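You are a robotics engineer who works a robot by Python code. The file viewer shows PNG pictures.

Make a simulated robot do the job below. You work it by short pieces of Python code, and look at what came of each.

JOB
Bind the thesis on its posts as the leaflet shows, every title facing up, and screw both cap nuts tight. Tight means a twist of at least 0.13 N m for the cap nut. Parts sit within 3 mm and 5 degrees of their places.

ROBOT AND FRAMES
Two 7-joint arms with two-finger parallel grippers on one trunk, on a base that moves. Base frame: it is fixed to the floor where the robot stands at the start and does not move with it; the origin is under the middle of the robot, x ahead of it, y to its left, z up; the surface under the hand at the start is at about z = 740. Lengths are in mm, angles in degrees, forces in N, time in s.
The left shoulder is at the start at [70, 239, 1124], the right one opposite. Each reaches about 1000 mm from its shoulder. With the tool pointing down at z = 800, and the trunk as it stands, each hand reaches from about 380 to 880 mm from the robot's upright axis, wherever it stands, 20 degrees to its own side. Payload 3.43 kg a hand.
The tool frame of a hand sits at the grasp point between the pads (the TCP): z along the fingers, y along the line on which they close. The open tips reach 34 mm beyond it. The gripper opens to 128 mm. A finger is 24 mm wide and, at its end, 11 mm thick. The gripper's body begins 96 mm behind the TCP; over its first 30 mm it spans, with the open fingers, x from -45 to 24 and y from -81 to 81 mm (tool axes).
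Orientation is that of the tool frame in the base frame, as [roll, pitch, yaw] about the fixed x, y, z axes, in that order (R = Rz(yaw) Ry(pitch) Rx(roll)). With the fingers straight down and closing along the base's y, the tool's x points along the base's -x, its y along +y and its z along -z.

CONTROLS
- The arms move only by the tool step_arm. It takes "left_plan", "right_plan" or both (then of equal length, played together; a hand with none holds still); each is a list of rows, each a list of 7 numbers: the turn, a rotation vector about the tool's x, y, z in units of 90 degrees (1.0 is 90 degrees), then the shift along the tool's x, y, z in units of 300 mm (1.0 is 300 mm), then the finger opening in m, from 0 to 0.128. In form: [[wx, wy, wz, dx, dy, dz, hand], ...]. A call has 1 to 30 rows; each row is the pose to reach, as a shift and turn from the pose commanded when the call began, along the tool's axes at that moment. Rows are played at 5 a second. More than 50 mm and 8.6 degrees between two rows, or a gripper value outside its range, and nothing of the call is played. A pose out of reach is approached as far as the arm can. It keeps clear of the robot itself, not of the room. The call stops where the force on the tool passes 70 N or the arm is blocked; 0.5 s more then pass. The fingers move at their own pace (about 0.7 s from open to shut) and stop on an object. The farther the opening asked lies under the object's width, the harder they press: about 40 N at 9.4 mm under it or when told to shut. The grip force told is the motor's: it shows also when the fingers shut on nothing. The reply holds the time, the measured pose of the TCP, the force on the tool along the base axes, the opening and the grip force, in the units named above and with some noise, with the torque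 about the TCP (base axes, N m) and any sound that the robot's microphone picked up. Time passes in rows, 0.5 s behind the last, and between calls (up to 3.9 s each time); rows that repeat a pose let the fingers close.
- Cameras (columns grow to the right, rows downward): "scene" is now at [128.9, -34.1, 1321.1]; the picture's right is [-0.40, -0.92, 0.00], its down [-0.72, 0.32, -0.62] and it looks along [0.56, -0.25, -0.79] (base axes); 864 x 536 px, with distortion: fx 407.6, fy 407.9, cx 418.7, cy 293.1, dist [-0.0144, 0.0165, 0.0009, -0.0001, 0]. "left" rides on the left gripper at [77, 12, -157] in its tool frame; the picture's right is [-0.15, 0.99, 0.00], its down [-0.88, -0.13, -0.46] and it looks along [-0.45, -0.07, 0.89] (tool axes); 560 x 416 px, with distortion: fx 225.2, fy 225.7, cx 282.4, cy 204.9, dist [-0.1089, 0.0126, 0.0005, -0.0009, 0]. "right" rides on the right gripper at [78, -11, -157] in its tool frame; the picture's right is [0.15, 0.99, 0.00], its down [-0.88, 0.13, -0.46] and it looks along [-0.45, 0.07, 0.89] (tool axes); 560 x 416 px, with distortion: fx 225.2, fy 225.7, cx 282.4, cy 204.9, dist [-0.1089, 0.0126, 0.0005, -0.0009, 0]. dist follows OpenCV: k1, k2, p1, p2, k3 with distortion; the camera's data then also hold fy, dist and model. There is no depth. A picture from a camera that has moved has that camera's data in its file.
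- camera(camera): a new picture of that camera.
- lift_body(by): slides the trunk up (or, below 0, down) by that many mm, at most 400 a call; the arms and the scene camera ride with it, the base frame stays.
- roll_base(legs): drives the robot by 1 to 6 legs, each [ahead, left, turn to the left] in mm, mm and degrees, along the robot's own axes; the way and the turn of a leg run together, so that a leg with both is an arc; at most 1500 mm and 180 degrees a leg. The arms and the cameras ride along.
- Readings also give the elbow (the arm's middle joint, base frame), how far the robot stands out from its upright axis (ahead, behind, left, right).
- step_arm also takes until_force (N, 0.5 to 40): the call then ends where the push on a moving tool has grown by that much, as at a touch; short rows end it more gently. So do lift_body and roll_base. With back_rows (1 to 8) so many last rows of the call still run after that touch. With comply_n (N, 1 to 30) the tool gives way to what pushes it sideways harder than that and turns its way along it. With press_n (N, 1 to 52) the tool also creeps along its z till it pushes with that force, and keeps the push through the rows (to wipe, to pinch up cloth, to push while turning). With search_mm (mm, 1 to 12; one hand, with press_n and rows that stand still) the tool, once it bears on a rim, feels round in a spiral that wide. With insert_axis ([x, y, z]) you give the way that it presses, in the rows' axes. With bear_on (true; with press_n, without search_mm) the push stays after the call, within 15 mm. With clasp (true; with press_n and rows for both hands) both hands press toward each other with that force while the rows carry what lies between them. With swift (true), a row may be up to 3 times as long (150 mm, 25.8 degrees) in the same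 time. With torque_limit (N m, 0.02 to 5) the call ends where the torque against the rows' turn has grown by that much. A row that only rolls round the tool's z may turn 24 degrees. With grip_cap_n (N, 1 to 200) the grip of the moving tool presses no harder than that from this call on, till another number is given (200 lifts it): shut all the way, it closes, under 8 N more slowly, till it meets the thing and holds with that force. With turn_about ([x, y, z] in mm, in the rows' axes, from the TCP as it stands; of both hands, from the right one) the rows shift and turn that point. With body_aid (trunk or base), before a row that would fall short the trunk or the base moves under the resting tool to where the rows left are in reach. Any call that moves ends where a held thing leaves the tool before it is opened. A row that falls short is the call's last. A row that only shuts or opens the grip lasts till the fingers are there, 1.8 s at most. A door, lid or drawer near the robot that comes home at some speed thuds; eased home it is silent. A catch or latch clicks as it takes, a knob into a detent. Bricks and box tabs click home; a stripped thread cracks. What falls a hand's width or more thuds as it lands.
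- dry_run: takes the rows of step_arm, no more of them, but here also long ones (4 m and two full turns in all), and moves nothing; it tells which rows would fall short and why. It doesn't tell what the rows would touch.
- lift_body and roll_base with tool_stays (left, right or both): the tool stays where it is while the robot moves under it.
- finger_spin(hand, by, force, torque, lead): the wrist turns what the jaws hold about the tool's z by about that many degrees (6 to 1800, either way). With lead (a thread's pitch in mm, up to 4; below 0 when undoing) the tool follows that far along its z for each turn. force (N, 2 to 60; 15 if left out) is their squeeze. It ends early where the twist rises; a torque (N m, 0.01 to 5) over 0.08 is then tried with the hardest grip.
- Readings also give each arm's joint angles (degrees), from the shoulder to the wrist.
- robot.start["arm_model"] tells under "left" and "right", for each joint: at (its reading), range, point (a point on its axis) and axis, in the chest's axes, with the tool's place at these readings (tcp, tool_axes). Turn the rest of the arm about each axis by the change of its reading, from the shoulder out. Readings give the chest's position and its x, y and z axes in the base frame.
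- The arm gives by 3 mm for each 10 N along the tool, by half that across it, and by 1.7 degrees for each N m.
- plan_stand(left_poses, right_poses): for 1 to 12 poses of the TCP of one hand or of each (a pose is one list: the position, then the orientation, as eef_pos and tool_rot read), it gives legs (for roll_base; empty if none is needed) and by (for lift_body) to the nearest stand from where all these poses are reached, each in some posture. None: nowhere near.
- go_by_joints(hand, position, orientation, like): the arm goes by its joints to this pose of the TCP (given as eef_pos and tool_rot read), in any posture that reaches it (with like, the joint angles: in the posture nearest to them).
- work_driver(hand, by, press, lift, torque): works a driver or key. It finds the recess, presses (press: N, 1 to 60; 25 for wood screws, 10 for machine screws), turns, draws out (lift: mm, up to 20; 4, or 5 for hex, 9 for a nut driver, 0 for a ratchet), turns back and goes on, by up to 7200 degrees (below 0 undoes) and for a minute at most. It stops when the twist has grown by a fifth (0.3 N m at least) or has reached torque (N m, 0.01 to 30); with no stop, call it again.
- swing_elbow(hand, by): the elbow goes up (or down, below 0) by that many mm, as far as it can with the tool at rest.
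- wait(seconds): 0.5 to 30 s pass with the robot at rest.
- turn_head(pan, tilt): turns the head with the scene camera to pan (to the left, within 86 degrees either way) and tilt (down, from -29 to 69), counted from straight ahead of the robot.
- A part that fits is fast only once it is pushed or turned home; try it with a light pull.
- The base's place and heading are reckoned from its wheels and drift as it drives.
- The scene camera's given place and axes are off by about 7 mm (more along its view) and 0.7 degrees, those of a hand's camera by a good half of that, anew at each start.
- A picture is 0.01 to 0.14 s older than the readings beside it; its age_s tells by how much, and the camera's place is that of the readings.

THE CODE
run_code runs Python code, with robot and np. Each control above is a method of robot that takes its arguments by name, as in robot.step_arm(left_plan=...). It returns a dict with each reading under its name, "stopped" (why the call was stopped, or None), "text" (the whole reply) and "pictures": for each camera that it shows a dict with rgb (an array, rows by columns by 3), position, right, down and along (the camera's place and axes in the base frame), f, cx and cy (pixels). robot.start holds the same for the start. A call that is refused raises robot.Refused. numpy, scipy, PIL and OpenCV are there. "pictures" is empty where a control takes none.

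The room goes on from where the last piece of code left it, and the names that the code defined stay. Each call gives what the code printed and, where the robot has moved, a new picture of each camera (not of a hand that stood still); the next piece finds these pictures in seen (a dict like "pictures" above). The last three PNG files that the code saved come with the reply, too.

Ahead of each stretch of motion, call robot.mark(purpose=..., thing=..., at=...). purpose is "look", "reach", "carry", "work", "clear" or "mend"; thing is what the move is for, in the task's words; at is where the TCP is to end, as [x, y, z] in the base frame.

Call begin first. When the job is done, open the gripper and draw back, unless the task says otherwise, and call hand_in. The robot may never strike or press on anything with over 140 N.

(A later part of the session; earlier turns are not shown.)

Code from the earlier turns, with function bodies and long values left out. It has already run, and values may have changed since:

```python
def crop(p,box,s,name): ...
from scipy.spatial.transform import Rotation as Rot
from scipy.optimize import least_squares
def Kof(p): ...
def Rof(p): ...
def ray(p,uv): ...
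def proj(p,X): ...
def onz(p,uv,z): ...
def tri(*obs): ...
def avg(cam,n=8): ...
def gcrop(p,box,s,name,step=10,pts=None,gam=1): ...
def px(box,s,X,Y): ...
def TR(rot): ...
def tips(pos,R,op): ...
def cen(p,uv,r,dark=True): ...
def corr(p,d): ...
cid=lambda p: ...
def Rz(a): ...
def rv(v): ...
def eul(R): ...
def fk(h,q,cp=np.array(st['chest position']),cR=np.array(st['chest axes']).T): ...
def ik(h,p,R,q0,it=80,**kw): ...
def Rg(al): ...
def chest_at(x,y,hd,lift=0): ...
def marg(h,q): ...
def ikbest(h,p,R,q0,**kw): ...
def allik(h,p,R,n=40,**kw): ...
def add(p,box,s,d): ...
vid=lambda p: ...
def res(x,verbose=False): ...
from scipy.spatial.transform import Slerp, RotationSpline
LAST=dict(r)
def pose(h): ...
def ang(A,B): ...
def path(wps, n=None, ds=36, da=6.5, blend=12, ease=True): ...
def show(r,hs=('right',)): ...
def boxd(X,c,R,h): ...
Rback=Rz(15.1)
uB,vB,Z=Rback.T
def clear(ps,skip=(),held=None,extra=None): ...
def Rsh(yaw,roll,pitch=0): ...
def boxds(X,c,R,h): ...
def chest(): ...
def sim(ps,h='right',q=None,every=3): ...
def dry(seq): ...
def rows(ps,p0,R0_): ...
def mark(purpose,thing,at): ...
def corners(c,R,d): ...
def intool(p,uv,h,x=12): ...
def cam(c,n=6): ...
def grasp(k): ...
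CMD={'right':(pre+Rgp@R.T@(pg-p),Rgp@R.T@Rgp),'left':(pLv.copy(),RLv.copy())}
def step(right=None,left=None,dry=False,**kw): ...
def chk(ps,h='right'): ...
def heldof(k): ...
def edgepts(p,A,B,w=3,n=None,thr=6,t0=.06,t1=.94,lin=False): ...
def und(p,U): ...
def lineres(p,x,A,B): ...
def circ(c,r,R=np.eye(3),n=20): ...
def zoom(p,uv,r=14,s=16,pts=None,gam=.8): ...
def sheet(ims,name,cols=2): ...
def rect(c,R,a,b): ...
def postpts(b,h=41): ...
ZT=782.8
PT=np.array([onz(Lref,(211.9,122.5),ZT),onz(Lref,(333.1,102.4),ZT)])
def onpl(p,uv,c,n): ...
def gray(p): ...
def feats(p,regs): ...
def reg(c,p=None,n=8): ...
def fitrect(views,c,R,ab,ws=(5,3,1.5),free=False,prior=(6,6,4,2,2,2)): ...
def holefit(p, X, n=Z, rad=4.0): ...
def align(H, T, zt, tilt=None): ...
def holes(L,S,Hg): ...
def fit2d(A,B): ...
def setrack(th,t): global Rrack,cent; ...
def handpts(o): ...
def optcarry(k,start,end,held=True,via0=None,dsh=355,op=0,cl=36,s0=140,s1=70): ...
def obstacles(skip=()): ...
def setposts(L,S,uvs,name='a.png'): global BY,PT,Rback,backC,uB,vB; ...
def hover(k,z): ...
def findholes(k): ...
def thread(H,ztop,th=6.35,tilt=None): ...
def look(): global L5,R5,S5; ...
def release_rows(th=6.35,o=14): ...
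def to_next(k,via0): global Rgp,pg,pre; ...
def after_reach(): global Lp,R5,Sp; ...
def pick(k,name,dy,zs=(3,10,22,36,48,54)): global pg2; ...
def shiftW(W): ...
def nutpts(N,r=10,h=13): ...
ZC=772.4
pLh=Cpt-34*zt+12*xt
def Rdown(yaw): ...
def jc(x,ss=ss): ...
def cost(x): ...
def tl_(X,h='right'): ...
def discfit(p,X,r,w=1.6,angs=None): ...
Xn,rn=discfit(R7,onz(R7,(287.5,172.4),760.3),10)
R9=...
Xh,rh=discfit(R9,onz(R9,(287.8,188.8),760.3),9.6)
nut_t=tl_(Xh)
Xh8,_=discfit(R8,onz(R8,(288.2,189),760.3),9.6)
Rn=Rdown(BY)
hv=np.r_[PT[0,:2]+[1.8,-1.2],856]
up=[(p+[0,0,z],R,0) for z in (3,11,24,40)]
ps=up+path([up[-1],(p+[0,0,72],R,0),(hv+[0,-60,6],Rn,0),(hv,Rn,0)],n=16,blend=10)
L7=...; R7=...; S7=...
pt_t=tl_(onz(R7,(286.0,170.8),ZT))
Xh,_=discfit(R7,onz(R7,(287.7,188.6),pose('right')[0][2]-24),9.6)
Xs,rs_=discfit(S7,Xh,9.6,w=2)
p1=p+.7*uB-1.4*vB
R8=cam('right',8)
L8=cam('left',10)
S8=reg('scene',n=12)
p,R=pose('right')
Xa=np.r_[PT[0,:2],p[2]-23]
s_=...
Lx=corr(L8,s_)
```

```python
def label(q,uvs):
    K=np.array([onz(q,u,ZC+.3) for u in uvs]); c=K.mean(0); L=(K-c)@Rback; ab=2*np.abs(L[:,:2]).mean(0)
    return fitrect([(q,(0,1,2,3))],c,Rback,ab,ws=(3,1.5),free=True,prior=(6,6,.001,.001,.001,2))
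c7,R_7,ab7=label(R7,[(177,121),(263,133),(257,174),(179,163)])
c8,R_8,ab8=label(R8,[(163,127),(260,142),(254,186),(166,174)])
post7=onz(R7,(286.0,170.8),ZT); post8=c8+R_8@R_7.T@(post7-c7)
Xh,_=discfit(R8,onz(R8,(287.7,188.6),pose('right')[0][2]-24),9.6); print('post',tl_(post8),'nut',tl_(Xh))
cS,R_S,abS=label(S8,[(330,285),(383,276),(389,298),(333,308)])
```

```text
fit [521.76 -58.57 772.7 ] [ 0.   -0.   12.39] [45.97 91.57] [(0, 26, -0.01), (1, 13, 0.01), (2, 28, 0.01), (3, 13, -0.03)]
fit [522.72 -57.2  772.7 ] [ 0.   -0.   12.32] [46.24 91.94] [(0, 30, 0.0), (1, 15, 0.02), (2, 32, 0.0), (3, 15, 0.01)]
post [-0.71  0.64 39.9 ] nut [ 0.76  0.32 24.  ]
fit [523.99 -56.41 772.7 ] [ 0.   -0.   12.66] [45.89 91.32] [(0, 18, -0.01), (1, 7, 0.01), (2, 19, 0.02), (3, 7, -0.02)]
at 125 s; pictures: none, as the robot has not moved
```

```python
p,R=CMD['right']; p1=p+1.3*uB
r=step(right=[(p1-[0,0,z],R,0) for z in (0.3,1.2,2.2,3.2,4.2,5.2,6.2,7.2,8.2,9.2,10)],until_force=2.5)
def postoff(ref):
    q=cam('right',8); c0,R0_,ab0,post0=ref
    c,R_,ab=fitrect([(q,(0,1,2,3))],c0,R0_,ab0,ws=(5,3,1.5),free=True,prior=(6,6,.001,.001,.001,2))
    Xh,_=discfit(q,onz(q,(287.7,188.6),pose('right')[0][2]-24),9.6); print('post',tl_(c+R_@R0_.T@(post0-c0)),'nut',tl_(Xh)); return q
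q=postoff((c7,R_7,ab7,post7))
L8=cam('left',8); S8=reg('scene')
sheet([zoom(S8,(309,291),r=17,s=14,gam=.7),zoom(L8,(218,198),r=29,s=8,gam=.6),zoom(q,(287,188),r=29,s=8,gam=.7)],'a.png',cols=3)
```

```text
t 127.0 stopped: stopped in row 7 (right hand): the force on the tool changed by as much as was asked; the commanded pose now lies on the row's line, as far along as the tool got | chest [4.1, -146.8, 1125.3]
  right eef_pos=[517.4, 19.1, 819.5] tool_rot=[-180.0, 0.0, -166.6] force=[0.9, -0.7, 0.0] moment=[0.02, 0.01, -0.04] opening=19.0 finger_force=39.6 joint angles=[98.9, -8.0, -111.5, 86.8, -79.5, 68.1, -102.2] elbow=[489.4, -297.7, 1181.3]
   ['left_still pressing with: 8', "right joints allow a turn about the tool's z of: [250.0, -70.0]", "stopped in row 7 (right hand): the force on the tool changed by as much as was asked; the commanded pose now lies on the row's line, as far along as the tool got"]
   meas-aim right [-2.03  0.97  8.  ] [-0.  -0.   0.2]
fit [523.3 -58.1 772.7] [ 0.   -0.   12.29] [46.33 92.08] [(0, 30, -0.0), (1, 15, 0.02), (2, 33, 0.0), (3, 15, 0.01)]
post [ 0.48  0.73 36.7 ] nut [ 0.51  0.21 24.  ]
reg scene 35 124 [-3.27  0.87  0.44  0.03  0.12 -0.09] 0.04
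at 127 s; pictures: scene, right, a.png
```

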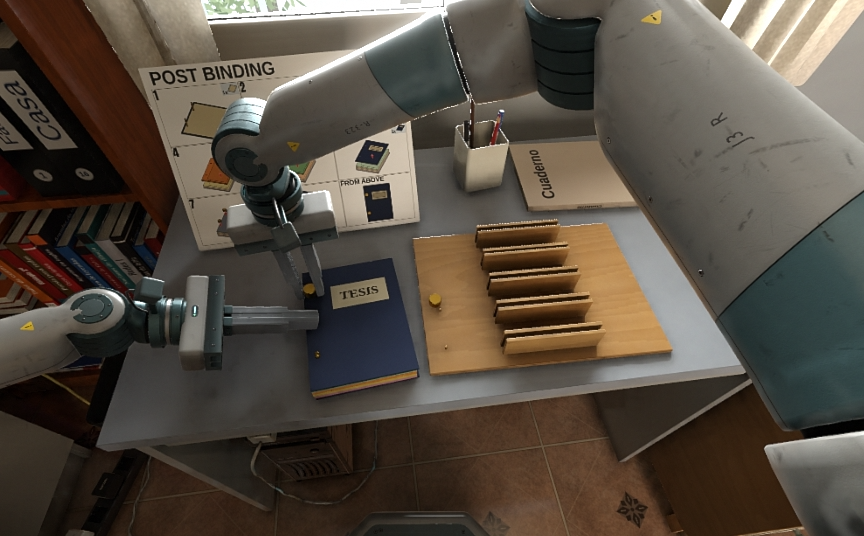

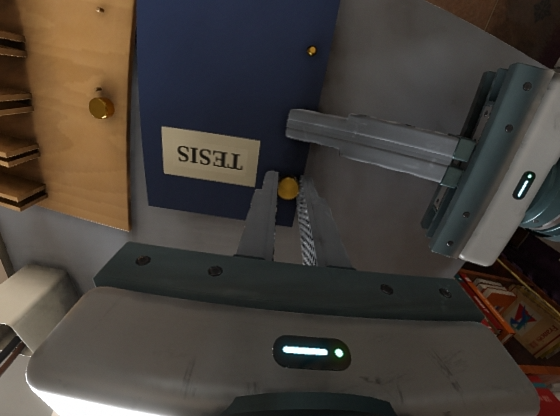

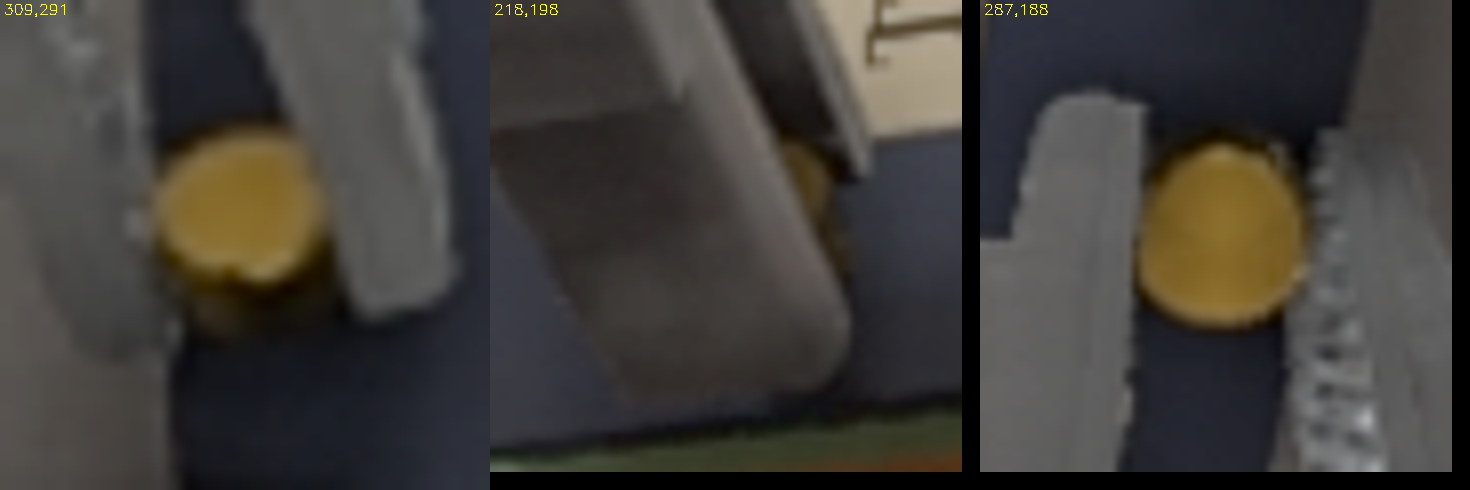

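```python
def raw(rowsR,**kw):
    r=robot.step_arm(right_plan=rowsR,**kw); LAST.update(r); show(r); CMD['right']=pose('right'); return r
def turnrows(total,per=18,o=0):
    n=int(np.ceil(abs(total)/per))+1; w=np.ones(n); w[0]=w[-1]=.5; a=np.cumsum(w)/w.sum()*total
    return [[0,0,float(x/90),0,0,0,o/1000] for x in a]
mark('work','cap nut',pose('right')[0]-[0,0,10])
r=raw(turnrows(180),press_n=4,torque_limit=0.15)
L9=cam('left',8); S9=reg('scene'); q=cam('right')
sheet([zoom(S9,(309,291),r=17,s=14,gam=.7),zoom(L9,(218,198),r=29,s=8,gam=.6),zoom(q,(287,188),r=29,s=8,gam=.7)],'a.png',cols=3)
```

```text
t 130.2 stopped: None | chest [3.4, -145.8, 1124.3]
  right eef_pos=[515.6, 18.8, 815.9] tool_rot=[-179.9, 0.2, 12.9] force=[-4.5, 1.8, 2.5] moment=[0.02, 0.19, 0.02] opening=19.0 finger_force=39.7 joint angles=[107.5, -12.6, -123.2, 86.6, -66.7, 55.9, 73.9] elbow=[468.8, -268.9, 1231.7]
   ['left_still pressing with: 8', "right joints allow a turn about the tool's z of: [100.0, -250.0]"]
reg scene 34 124 [-3.52  1.59 -0.06  0.07  0.13 -0.09] 0.06
at 130 s; pictures: scene, right, a.png
```

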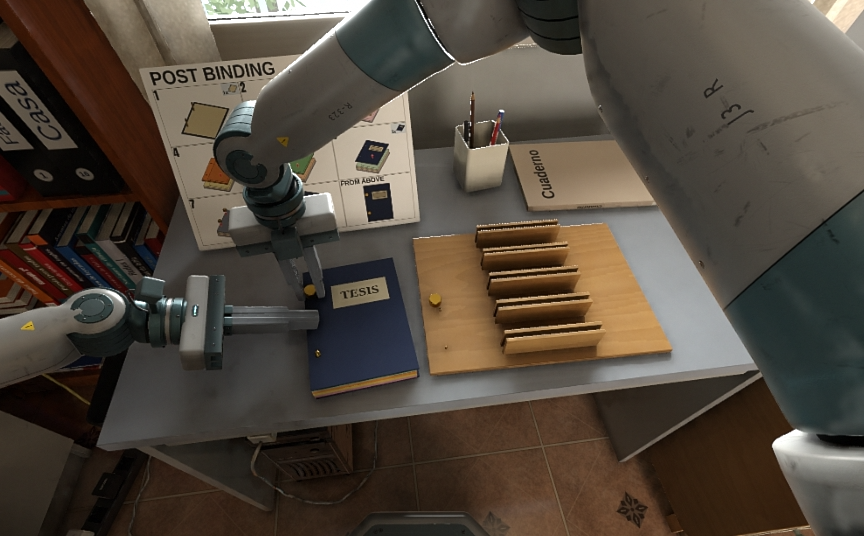

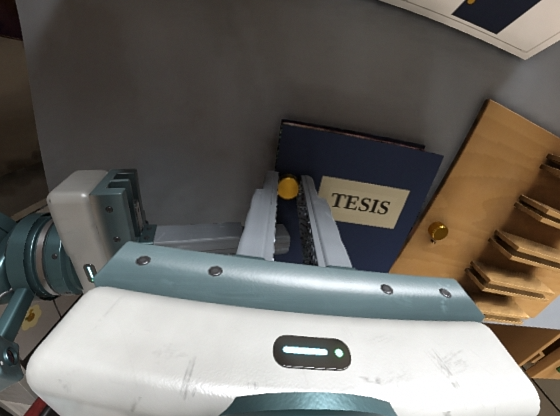

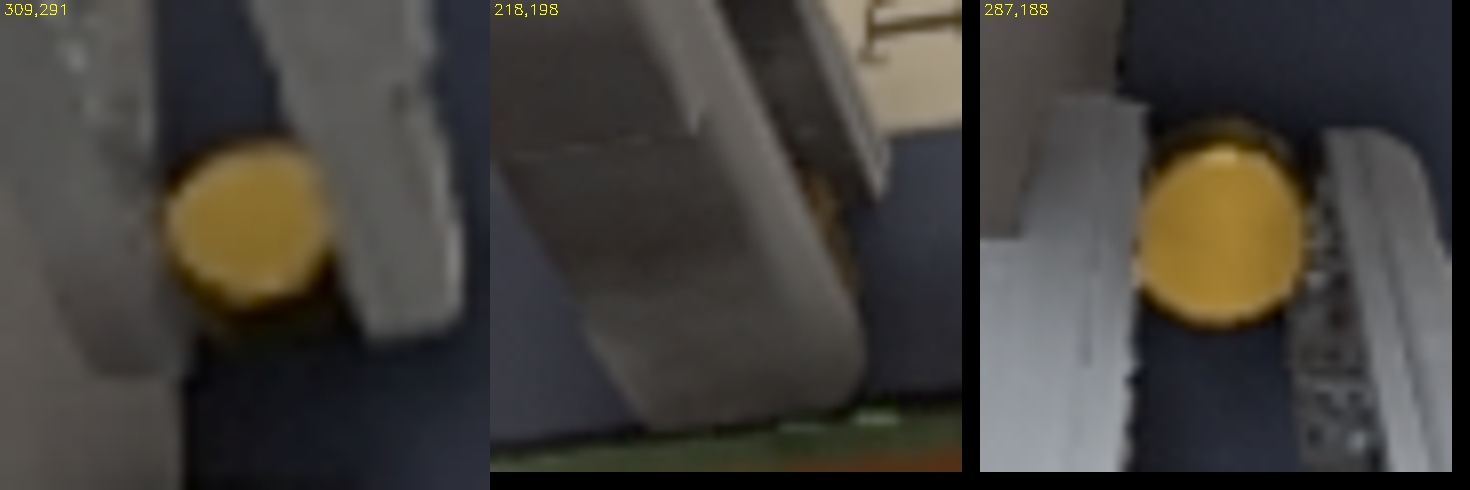

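```python
rw=turnrows(90)
for i,x in enumerate(rw):
    f=min(1,(i+1)/3); x[3]=-.6*f/300; x[4]=-.3*f/300
r=raw(rw+[rw[-1]],press_n=4,torque_limit=0.15)
L10=cam('left',8); S9=reg('scene'); q=cam('right')
sheet([zoom(S9,(309,291),r=17,s=14,gam=.7),zoom(L10,(220,200),r=29,s=10,gam=.6),zoom(q,(287,188),r=29,s=8,gam=.7)],'a.png',cols=3)
```

```text
t 132.3 stopped: None | chest [3.6, -145.5, 1124.3]
  right eef_pos=[517.4, 20.0, 815.3] tool_rot=[-180.0, 0.3, -77.2] force=[-1.0, 1.8, 4.6] moment=[0.01, 0.0, -0.02] opening=19.0 finger_force=40.1 joint angles=[116.1, -19.2, -134.8, 86.8, -49.5, 44.2, 155.0] elbow=[441.0, -227.7, 1278.4]
   ['left_still pressing with: 8', "right joints allow a turn about the tool's z of: [20.0, -340.0]"]
reg scene 33 124 [-3.86  1.3   0.09  0.06  0.14 -0.11] 0.06
at 132 s; pictures: scene, right, a.png
```

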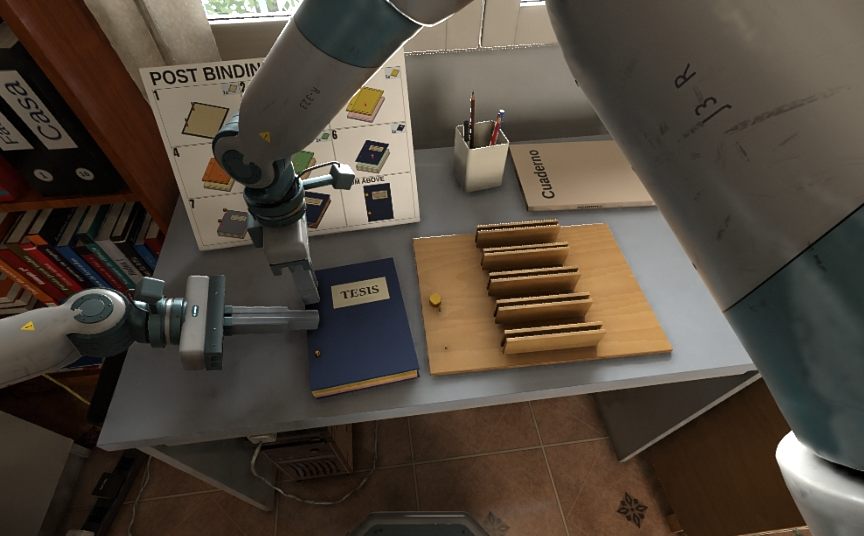

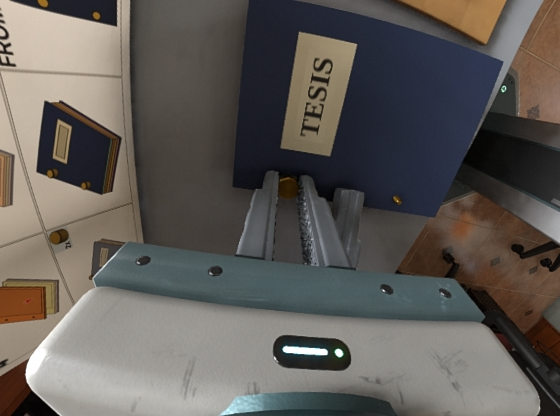

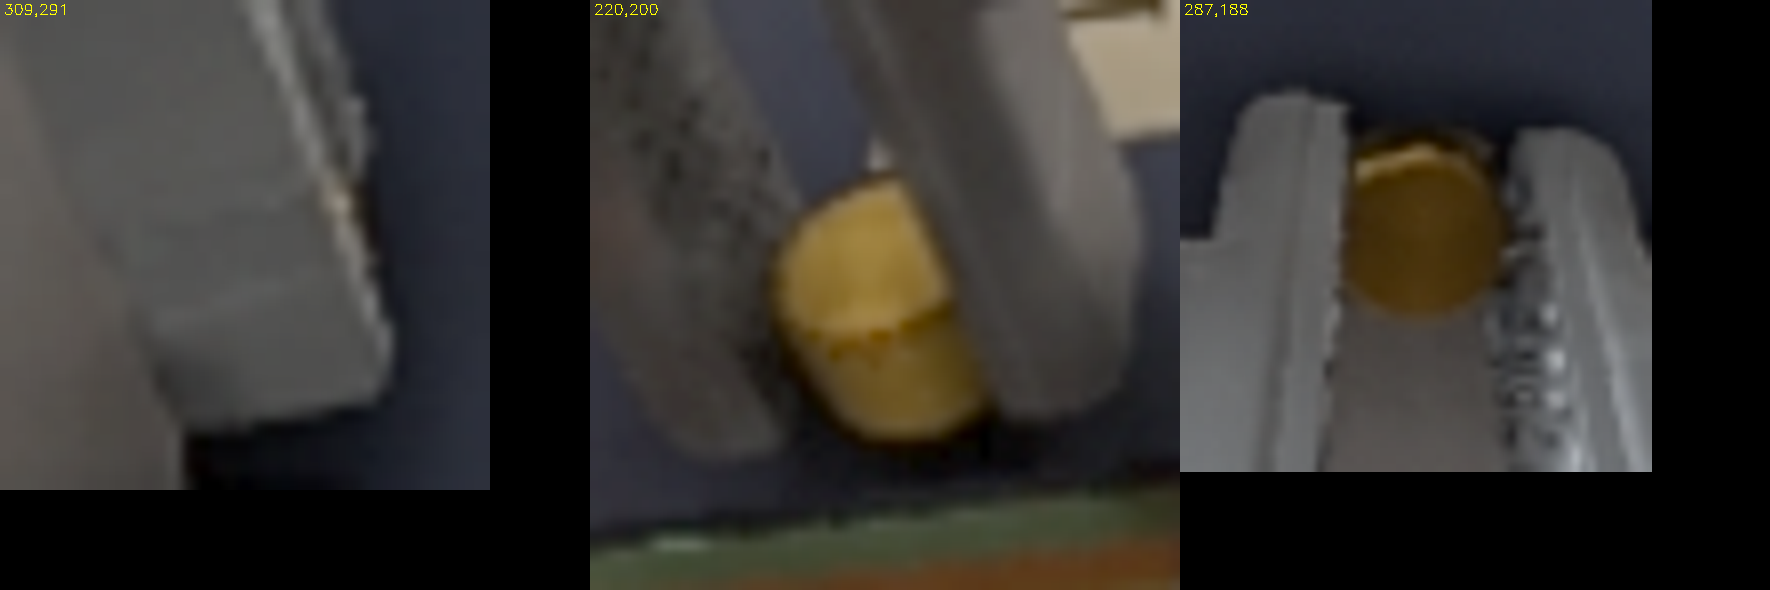

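```python
r=robot.finger_spin(hand='right',by=540,force=20,torque=0.2,lead=1.5); LAST.update(r); show(r,('right','left')); CMD['right']=pose('right')
L11=cam('left',8); S9=reg('scene'); q=cam('right')
sheet([zoom(S9,(309,291),r=17,s=14,gam=.7),zoom(L11,(220,200),r=29,s=10,gam=.6),zoom(q,(287,188),r=29,s=8,gam=.7)],'a.png',cols=3)
```

```text
t 160.2 stopped: None | chest [4.0, -145.9, 1121.4]
  right eef_pos=[516.7, 18.0, 815.5] tool_rot=[179.5, -0.3, -77.0] force=[-0.1, 0.1, 0.1] moment=[0.0, -0.01, 0.0] opening=31.2 finger_force=0.1 joint angles=[84.7, -5.0, -94.3, 86.3, -94.8, 86.2, 168.6] elbow=[493.7, -317.1, 1080.8]
  left eef_pos=[457.4, 31.7, 797.6] tool_rot=[-179.8, -70.5, -77.0] force=[1.3, 0.5, 6.7] moment=[-0.19, -0.06, 0.04] opening=0.2 finger_force=31.1 joint angles=[34.9, 69.5, -66.6, 121.3, -45.5, 23.9, -83.0] elbow=[183.1, 481.3, 984.5]
   ['left_mean force: [0.02, 0.04, 7.41]', 'left_still pressing with: 8', 'right_mean force: [-0.01, 0.01, -0.02]', 'fingers rolled: 540.0', 'strokes: 4']
reg scene 37 124 [-3.37  2.04  2.95  0.01  0.12 -0.08] 0.04
at 160 s; pictures: scene, right, a.png
```

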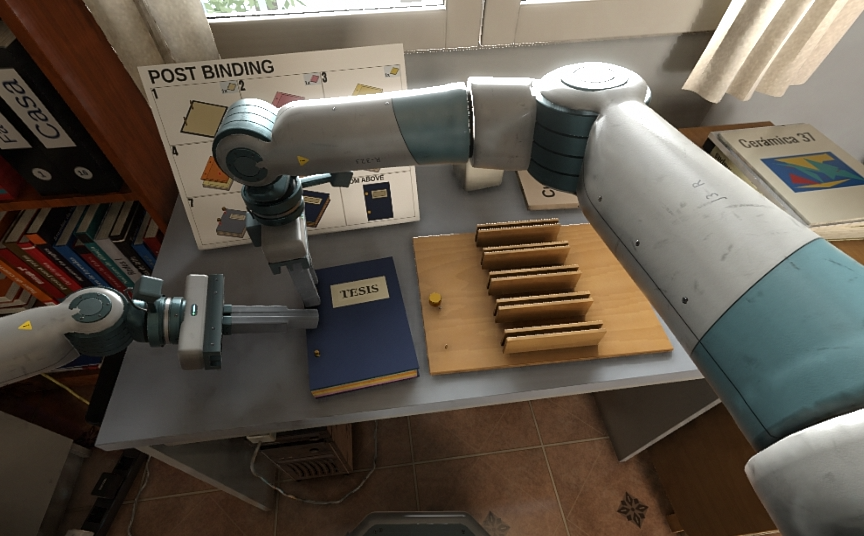

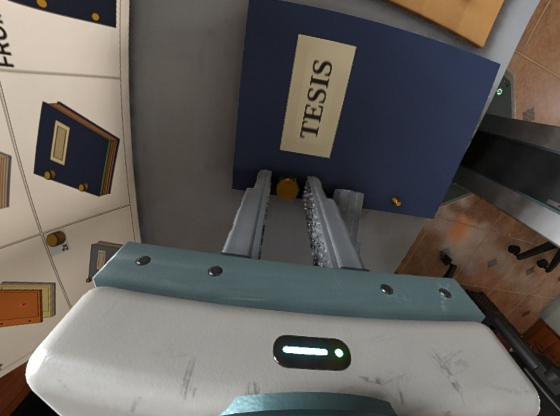

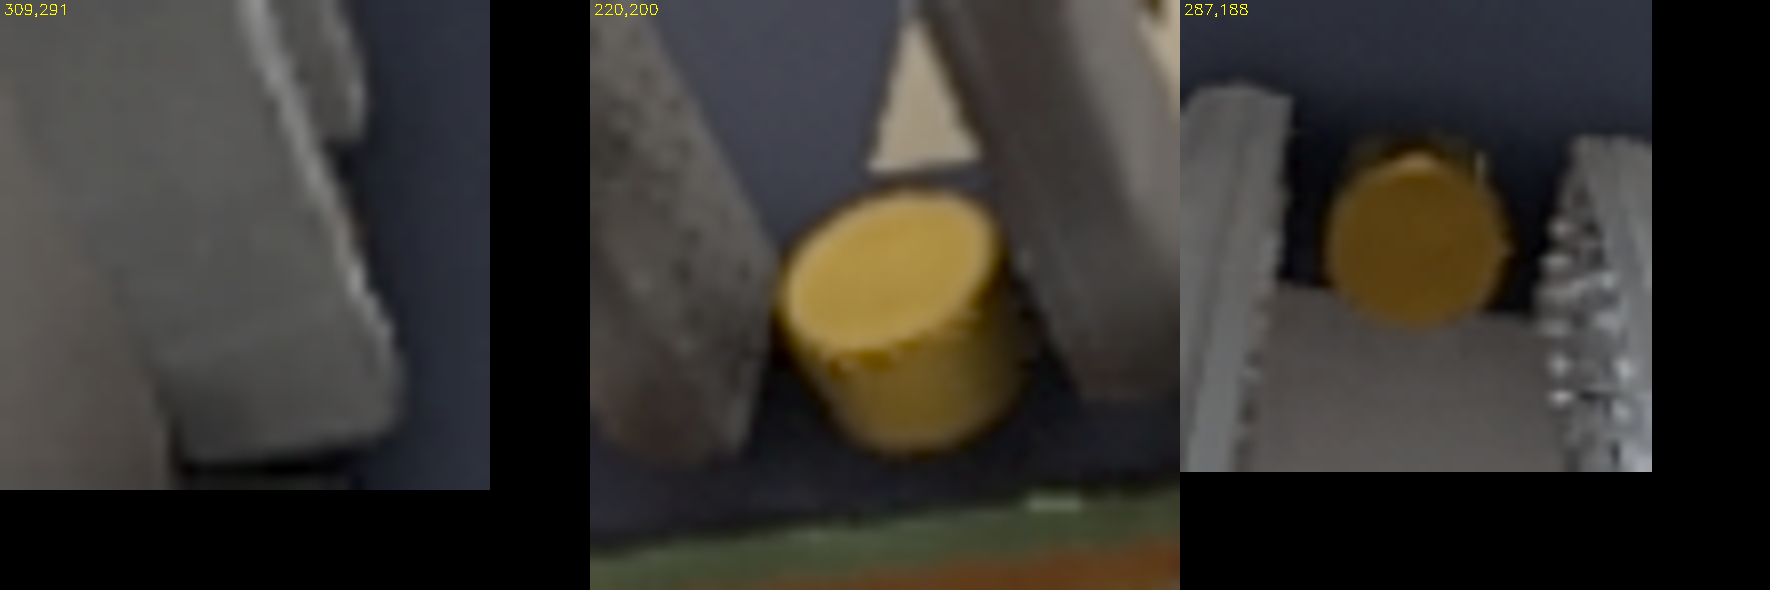

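```python
def nutz(L,uv,t):
    f=lambda z:proj(L,np.r_[t[:2],z[0]])[0]-uv
    s=least_squares(f,[790.]); return s.x[0],s.fun
Lq=dict(Lx); Lq['rgb']=L11['rgb']
z,e=nutz(Lq,np.array([220.5,197.7]),PT[0]); print(z,e)
X=np.r_[PT[0,:2],z]
print(tri((Lq,(220.5,197.7)),(q,(287.0,189.1))))
sheet([zoom(Lq,(222,203),r=22,s=16,gam=.55,pts=proj(Lq,np.vstack([nutpts(X,9.6,13.5),circ(np.r_[X[:2],ZC],9.6,n=40)]))),zoom(Lq,(344,190),r=22,s=16,gam=.55,pts=proj(Lq,np.vstack([circ(PT[1],2.6),circ(np.r_[PT[1,:2],ZC],3.8)])))],'a.png')
```

```text
790.0898803906744 [ 0.53 -0.25]
(array([516.48,  19.04, 788.68]), [0.4, 0.4])
at 160 s; pictures: a.png
```

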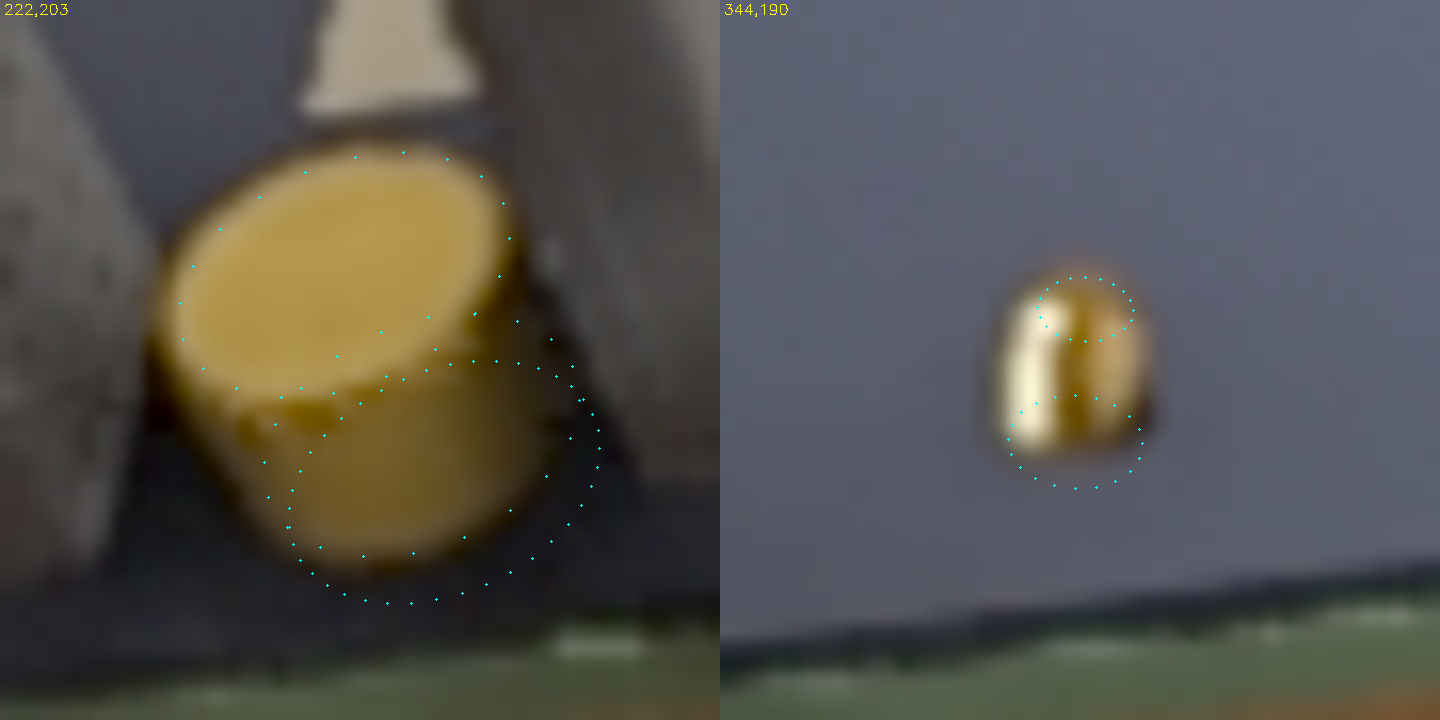

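```python
r=robot.finger_spin(hand='right',by=1260,force=20,torque=0.2,lead=1.4); LAST.update(r); show(r,('right','left')); CMD['right']=pose('right')
L11=cam('left',8); Lq['rgb']=L11['rgb']; q=cam('right')
sheet([zoom(Lq,(222,203),r=26,s=12,gam=.55,pts=proj(Lq,np.vstack([circ(X,9.6),circ(np.r_[X[:2],ZC],9.6,n=40)]))),zoom(q,(287,188),r=29,s=10,gam=.7)],'a.png')
```

```text
t 225.6 stopped: None | chest [4.0, -145.8, 1121.4]
  right eef_pos=[516.5, 18.4, 813.0] tool_rot=[-179.4, 1.6, 76.3] force=[0.3, -0.5, -0.4] moment=[-0.01, 0.03, 0.01] opening=31.2 finger_force=0.0 joint angles=[85.9, -5.7, -95.9, 85.3, -92.8, 85.4, 15.0] elbow=[491.7, -312.7, 1086.4]
  left eef_pos=[457.5, 31.8, 797.4] tool_rot=[-179.8, -70.4, -76.8] force=[0.4, 0.7, 7.4] moment=[-0.2, -0.01, 0.01] opening=0.2 finger_force=30.2 joint angles=[34.8, 69.4, -66.4, 121.3, -45.8, 24.0, -82.6] elbow=[184.2, 482.1, 982.1]
   ['left_mean force: [0.04, -0.3, 6.73]', 'left_still pressing with: 8', 'right_mean force: [0.46, 0.02, 0.91]', 'fingers rolled: 925.0', 'strokes: 11']
at 226 s; pictures: scene, right, a.png
```

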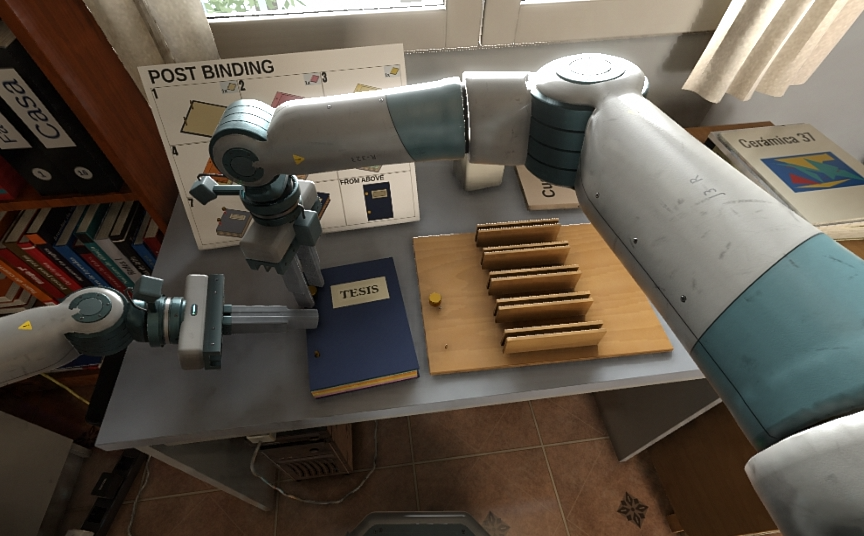

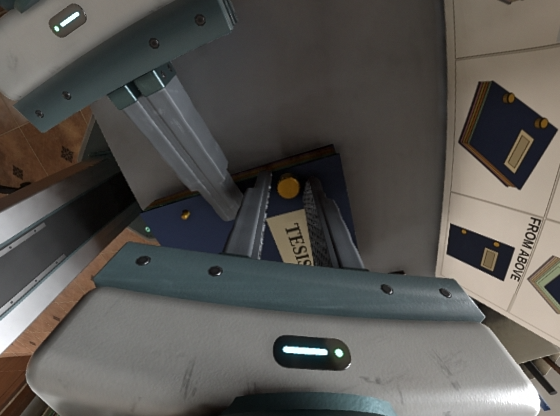

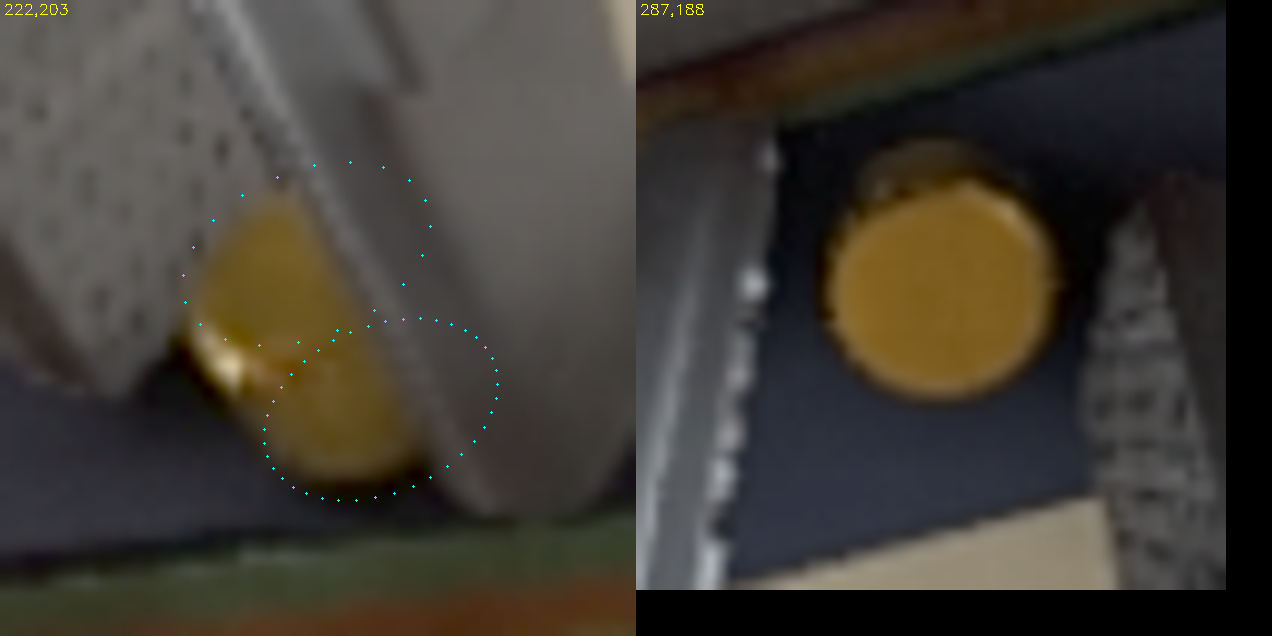

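```python
print(r['text'])
Xh,rr=discfit(q,onz(q,(288,187.5),787.5),9.6); print(tl_(Xh),Xh,rr)
```

```text
clock: 225.6
left_eef_pos: [457.5, 31.8, 797.4]
left_tool_rot: [-179.8, -70.4, -76.8]
left_force: [0.4, 0.7, 7.4]
left_mean force: [0.04, -0.3, 6.73]
left_still pressing with: 8
left_moment: [-0.2, -0.01, 0.01]
left_opening: 0.2
left_finger_force: 30.2
left_joint angles: [34.8, 69.4, -66.4, 121.3, -45.8, 24.0, -82.6]
left_elbow: [184.2, 482.1, 982.1]
right_eef_pos: [516.5, 18.4, 813.0]
right_tool_rot: [-179.4, 1.6, 76.3]
right_force: [0.3, -0.5, -0.4]
right_mean force: [0.46, 0.02, 0.91]
right_moment: [-0.01, 0.03, 0.01]
right_opening: 31.2
right_finger_force: 0.0
right_joint angles: [85.9, -5.7, -95.9, 85.3, -92.8, 85.4, 15.0]
right_elbow: [491.7, -312.7, 1086.4]
trunk travel left (down, up): [-602.0, 338.0]
robot x, y, heading: [-2.2, -145.4, 0.2]
stands out: [587.0, 299.0, 712.0, 303.0]
chest position: [4.0, -145.8, 1121.4]
chest axes: [[1.0, 0.0012, -0.0031], [-0.0012, 1.0, -0.0021], [0.0031, 0.0021, 1.0]]
head pan, tilt: [-0.1, 54.0]
fingers rolled: 925.0
strokes: 11
[ 0.63  0.66 25.49] [516.87  18.23 787.5 ] 9.77093820087625
at 226 s; pictures: none, as the robot has not moved
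```

```python
p,R=pose('right'); yw=eul(R)[2]; Rl_=Rdown(yw-180)
nc=p+R@[.5,.45,25.5]; p1=nc+[0,0,24.5]
r=step(right=[((p+p1)/2,Slerp([0,1],Rot.from_matrix([R,Rl_]))(.5).as_matrix(),28),(p1,Rl_,25),(p1,Rl_,0),(p1,Rl_,0)])
r=raw(turnrows(130,per=5),torque_limit=0.18)
```

```text
t 227.1 stopped: None | chest [3.8, -145.8, 1121.4]
  right eef_pos=[516.3, 20.3, 812.3] tool_rot=[180.0, -0.3, 76.3] force=[-2.2, -0.8, 0.1] moment=[0.04, 0.02, 0.0] opening=19.0 finger_force=39.9 joint angles=[85.6, -4.8, -95.9, 86.9, -94.3, 83.9, 15.9] elbow=[493.1, -319.4, 1084.3]
   ['left_mean force: [0.2, 0.23, 7.33]', 'left_still pressing with: 8', 'right_mean force: [-1.71, 0.15, 0.17]', "right joints allow a turn about the tool's z of: [160.0, -180.0]"]
   meas-aim right [-0.33  2.15  0.31] [ 0.29 -0.07 -0.  ]
t 229.2 stopped: stopped in row 5 (right hand): the torque grew by the amount asked; the commanded pose is now the measured one | chest [4.2, -145.7, 1121.4]
  right eef_pos=[516.7, 20.2, 812.3] tool_rot=[-179.9, -0.1, 60.7] force=[0.2, 0.9, 0.2] moment=[0.04, 0.0, -0.16] opening=19.0 finger_force=39.6 joint angles=[85.3, -4.8, -95.5, 86.8, -94.5, 84.4, 31.4] elbow=[494.4, -320.7, 1085.1]
   ['left_still pressing with: 8', "right joints allow a turn about the tool's z of: [140.0, -200.0]", 'stopped in row 5 (right hand): the torque grew by the amount asked; the commanded pose is now the measured one']
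at 229 s; pictures: scene, right
```

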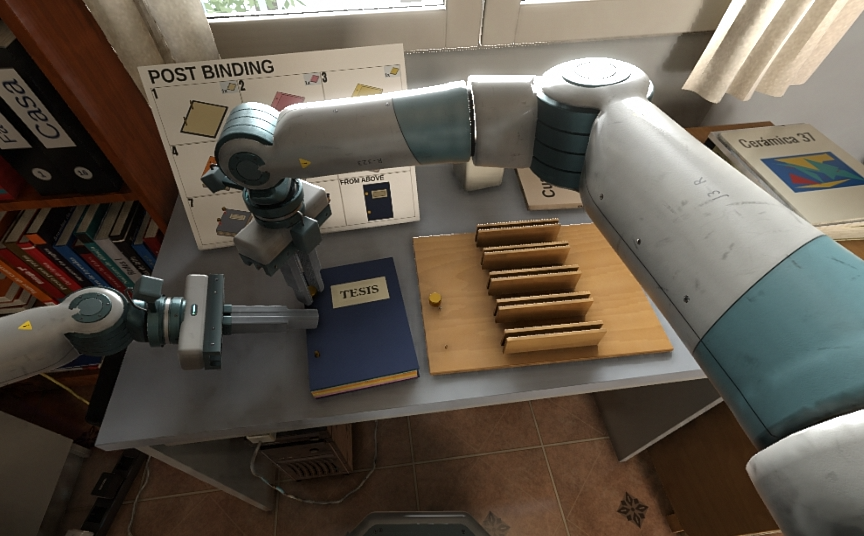

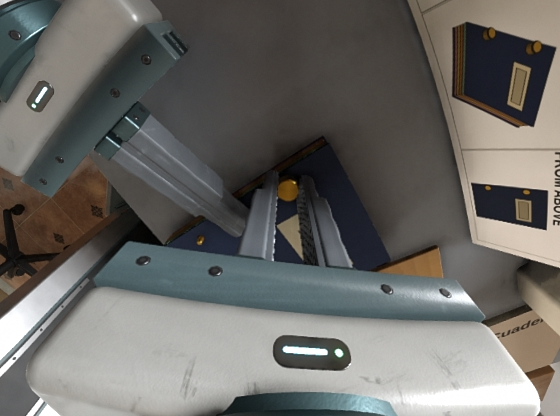

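```python
r=raw([[0,0,a/90,0,0,0,0] for a in (1.5,3,4.5,6,7)])
```

```text
t 230.6 stopped: None | chest [4.0, -146.0, 1121.4]
  right eef_pos=[516.6, 20.0, 812.3] tool_rot=[180.0, 0.2, 54.5] force=[-0.6, -1.6, 0.1] moment=[-0.06, 0.01, 0.11] opening=19.0 finger_force=39.3 joint angles=[85.3, -5.0, -95.4, 86.5, -94.5, 84.7, 37.4] elbow=[491.6, -316.4, 1082.2]
   ['left_still pressing with: 8', "right joints allow a turn about the tool's z of: [140.0, -210.0]"]
at 231 s; pictures: scene, right
```

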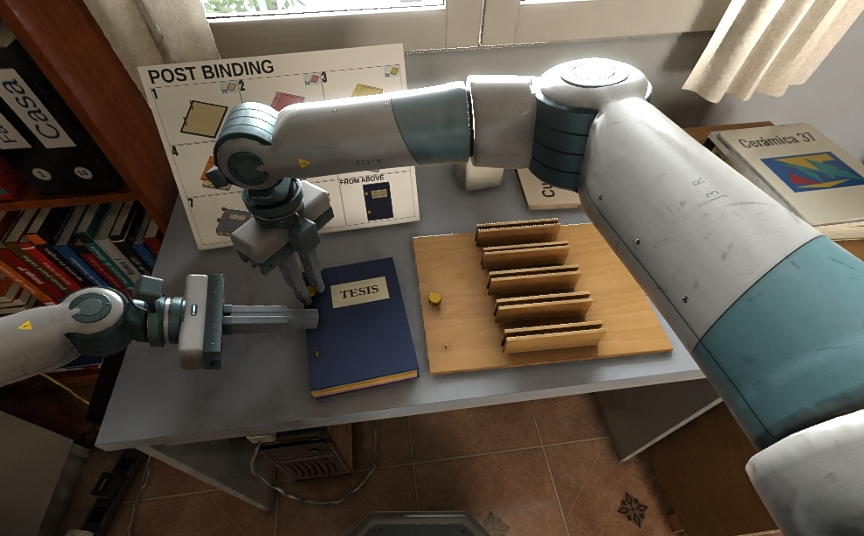

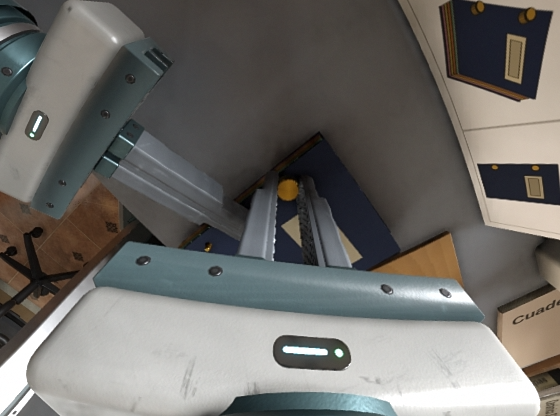

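```python
r=raw([[0,0,a/90,0,0,0,0] for a in (1.5,3,4.2,5)])
```

```text
t 231.7 stopped: None | chest [4.1, -145.8, 1121.4]
  right eef_pos=[517.7, 19.4, 812.5] tool_rot=[-179.9, 0.1, 49.8] force=[0.4, 0.1, -0.2] moment=[0.01, -0.05, 0.14] opening=18.9 finger_force=39.9 joint angles=[85.1, -4.9, -95.3, 86.5, -94.6, 84.8, 42.1] elbow=[489.7, -320.5, 1083.7]
   ['left_still pressing with: 8', "right joints allow a turn about the tool's z of: [130.0, -210.0]"]
at 232 s; pictures: scene, right
```

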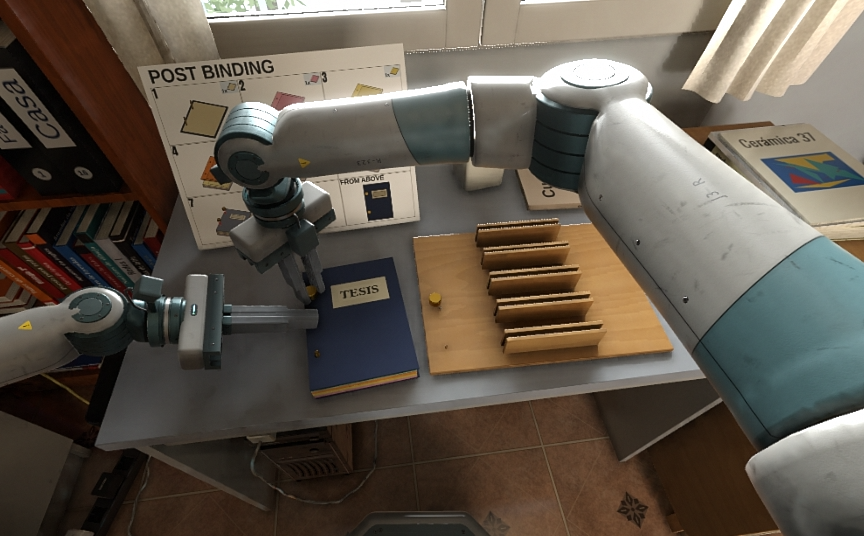

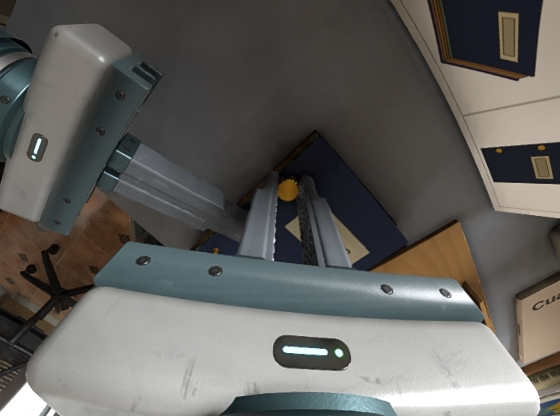

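```python
La=cam('left',12); Ra=cam('right',12)
r=raw([[0,0,a/90,0,0,0,0] for a in (2,5,8,11,13)])
Lb=cam('left',12); Rb=cam('right',12)
sheet([zoom(x,(222,203),r=22,s=12,gam=.55) for x in (La,Lb)]+[zoom(x,(287,187),r=16,s=16,gam=.7) for x in (Ra,Rb)],'a.png')
```

```text
t 233.2 stopped: None | chest [4.2, -145.8, 1121.4]
  right eef_pos=[517.9, 19.3, 812.5] tool_rot=[-180.0, -0.1, 36.8] force=[2.0, 0.8, -0.1] moment=[-0.01, -0.01, 0.16] opening=18.5 finger_force=40.2 joint angles=[84.9, -4.8, -95.0, 86.7, -95.0, 85.0, 55.1] elbow=[492.6, -315.6, 1079.4]
   ['left_still pressing with: 8', "right joints allow a turn about the tool's z of: [120.0, -220.0]"]
at 233 s; pictures: scene, right, a.png
```

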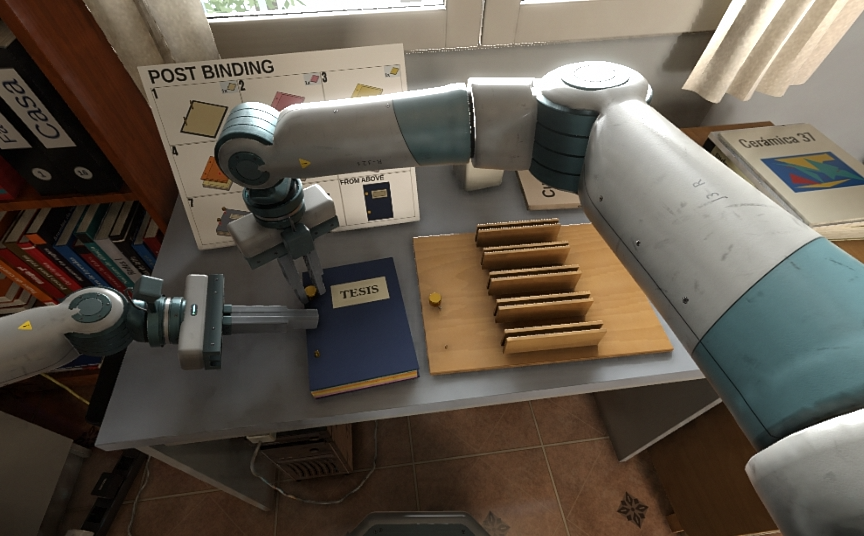

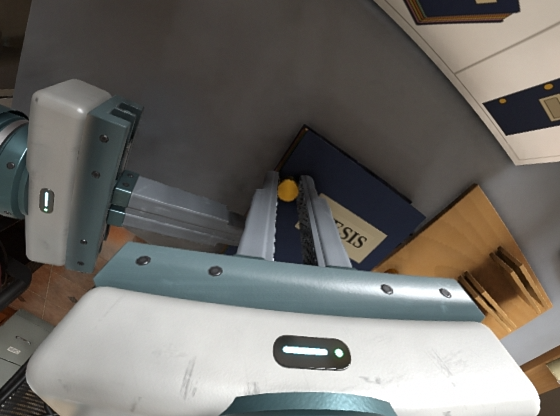

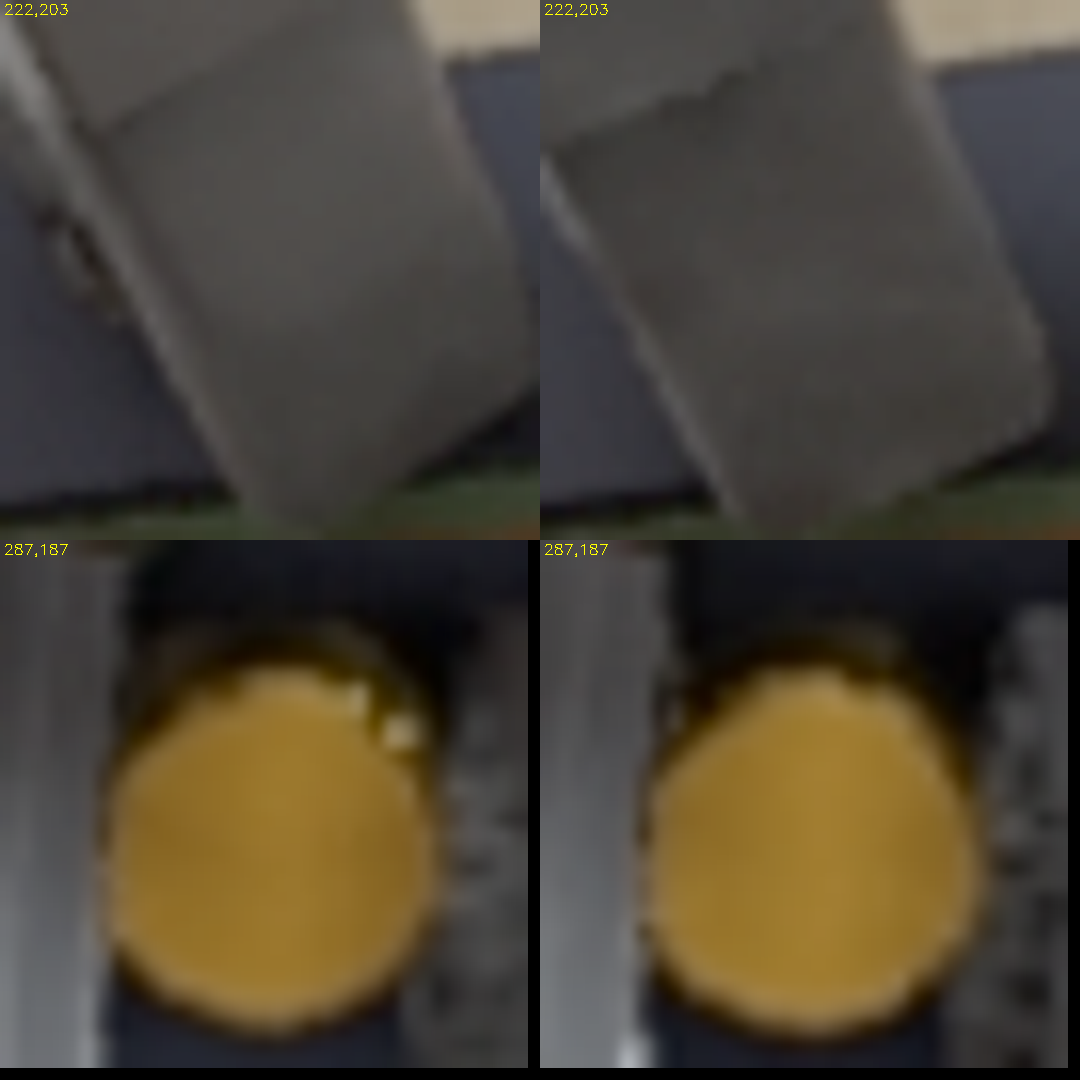

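```python
r=raw(turnrows(42,per=3),torque_limit=0.10)
Lb=cam('left',12); Rb=cam('right',12)
sheet([zoom(Lb,(222,203),r=22,s=12,gam=.55),zoom(Rb,(287,187),r=16,s=16,gam=.7)],'a.png')
```

```text
t 238.2 stopped: None | chest [4.2, -146.1, 1121.4]
  right eef_pos=[517.2, 19.4, 811.5] tool_rot=[-180.0, 0.1, -5.4] force=[1.5, -2.3, -1.2] moment=[-0.17, -0.06, 0.2] opening=18.5 finger_force=39.8 joint angles=[83.9, -4.7, -93.8, 86.7, -96.0, 86.3, 97.3] elbow=[495.9, -318.3, 1074.3]
   ['left_still pressing with: 8', "right joints allow a turn about the tool's z of: [80.0, -270.0]"]
at 238 s; pictures: scene, right, a.png
```

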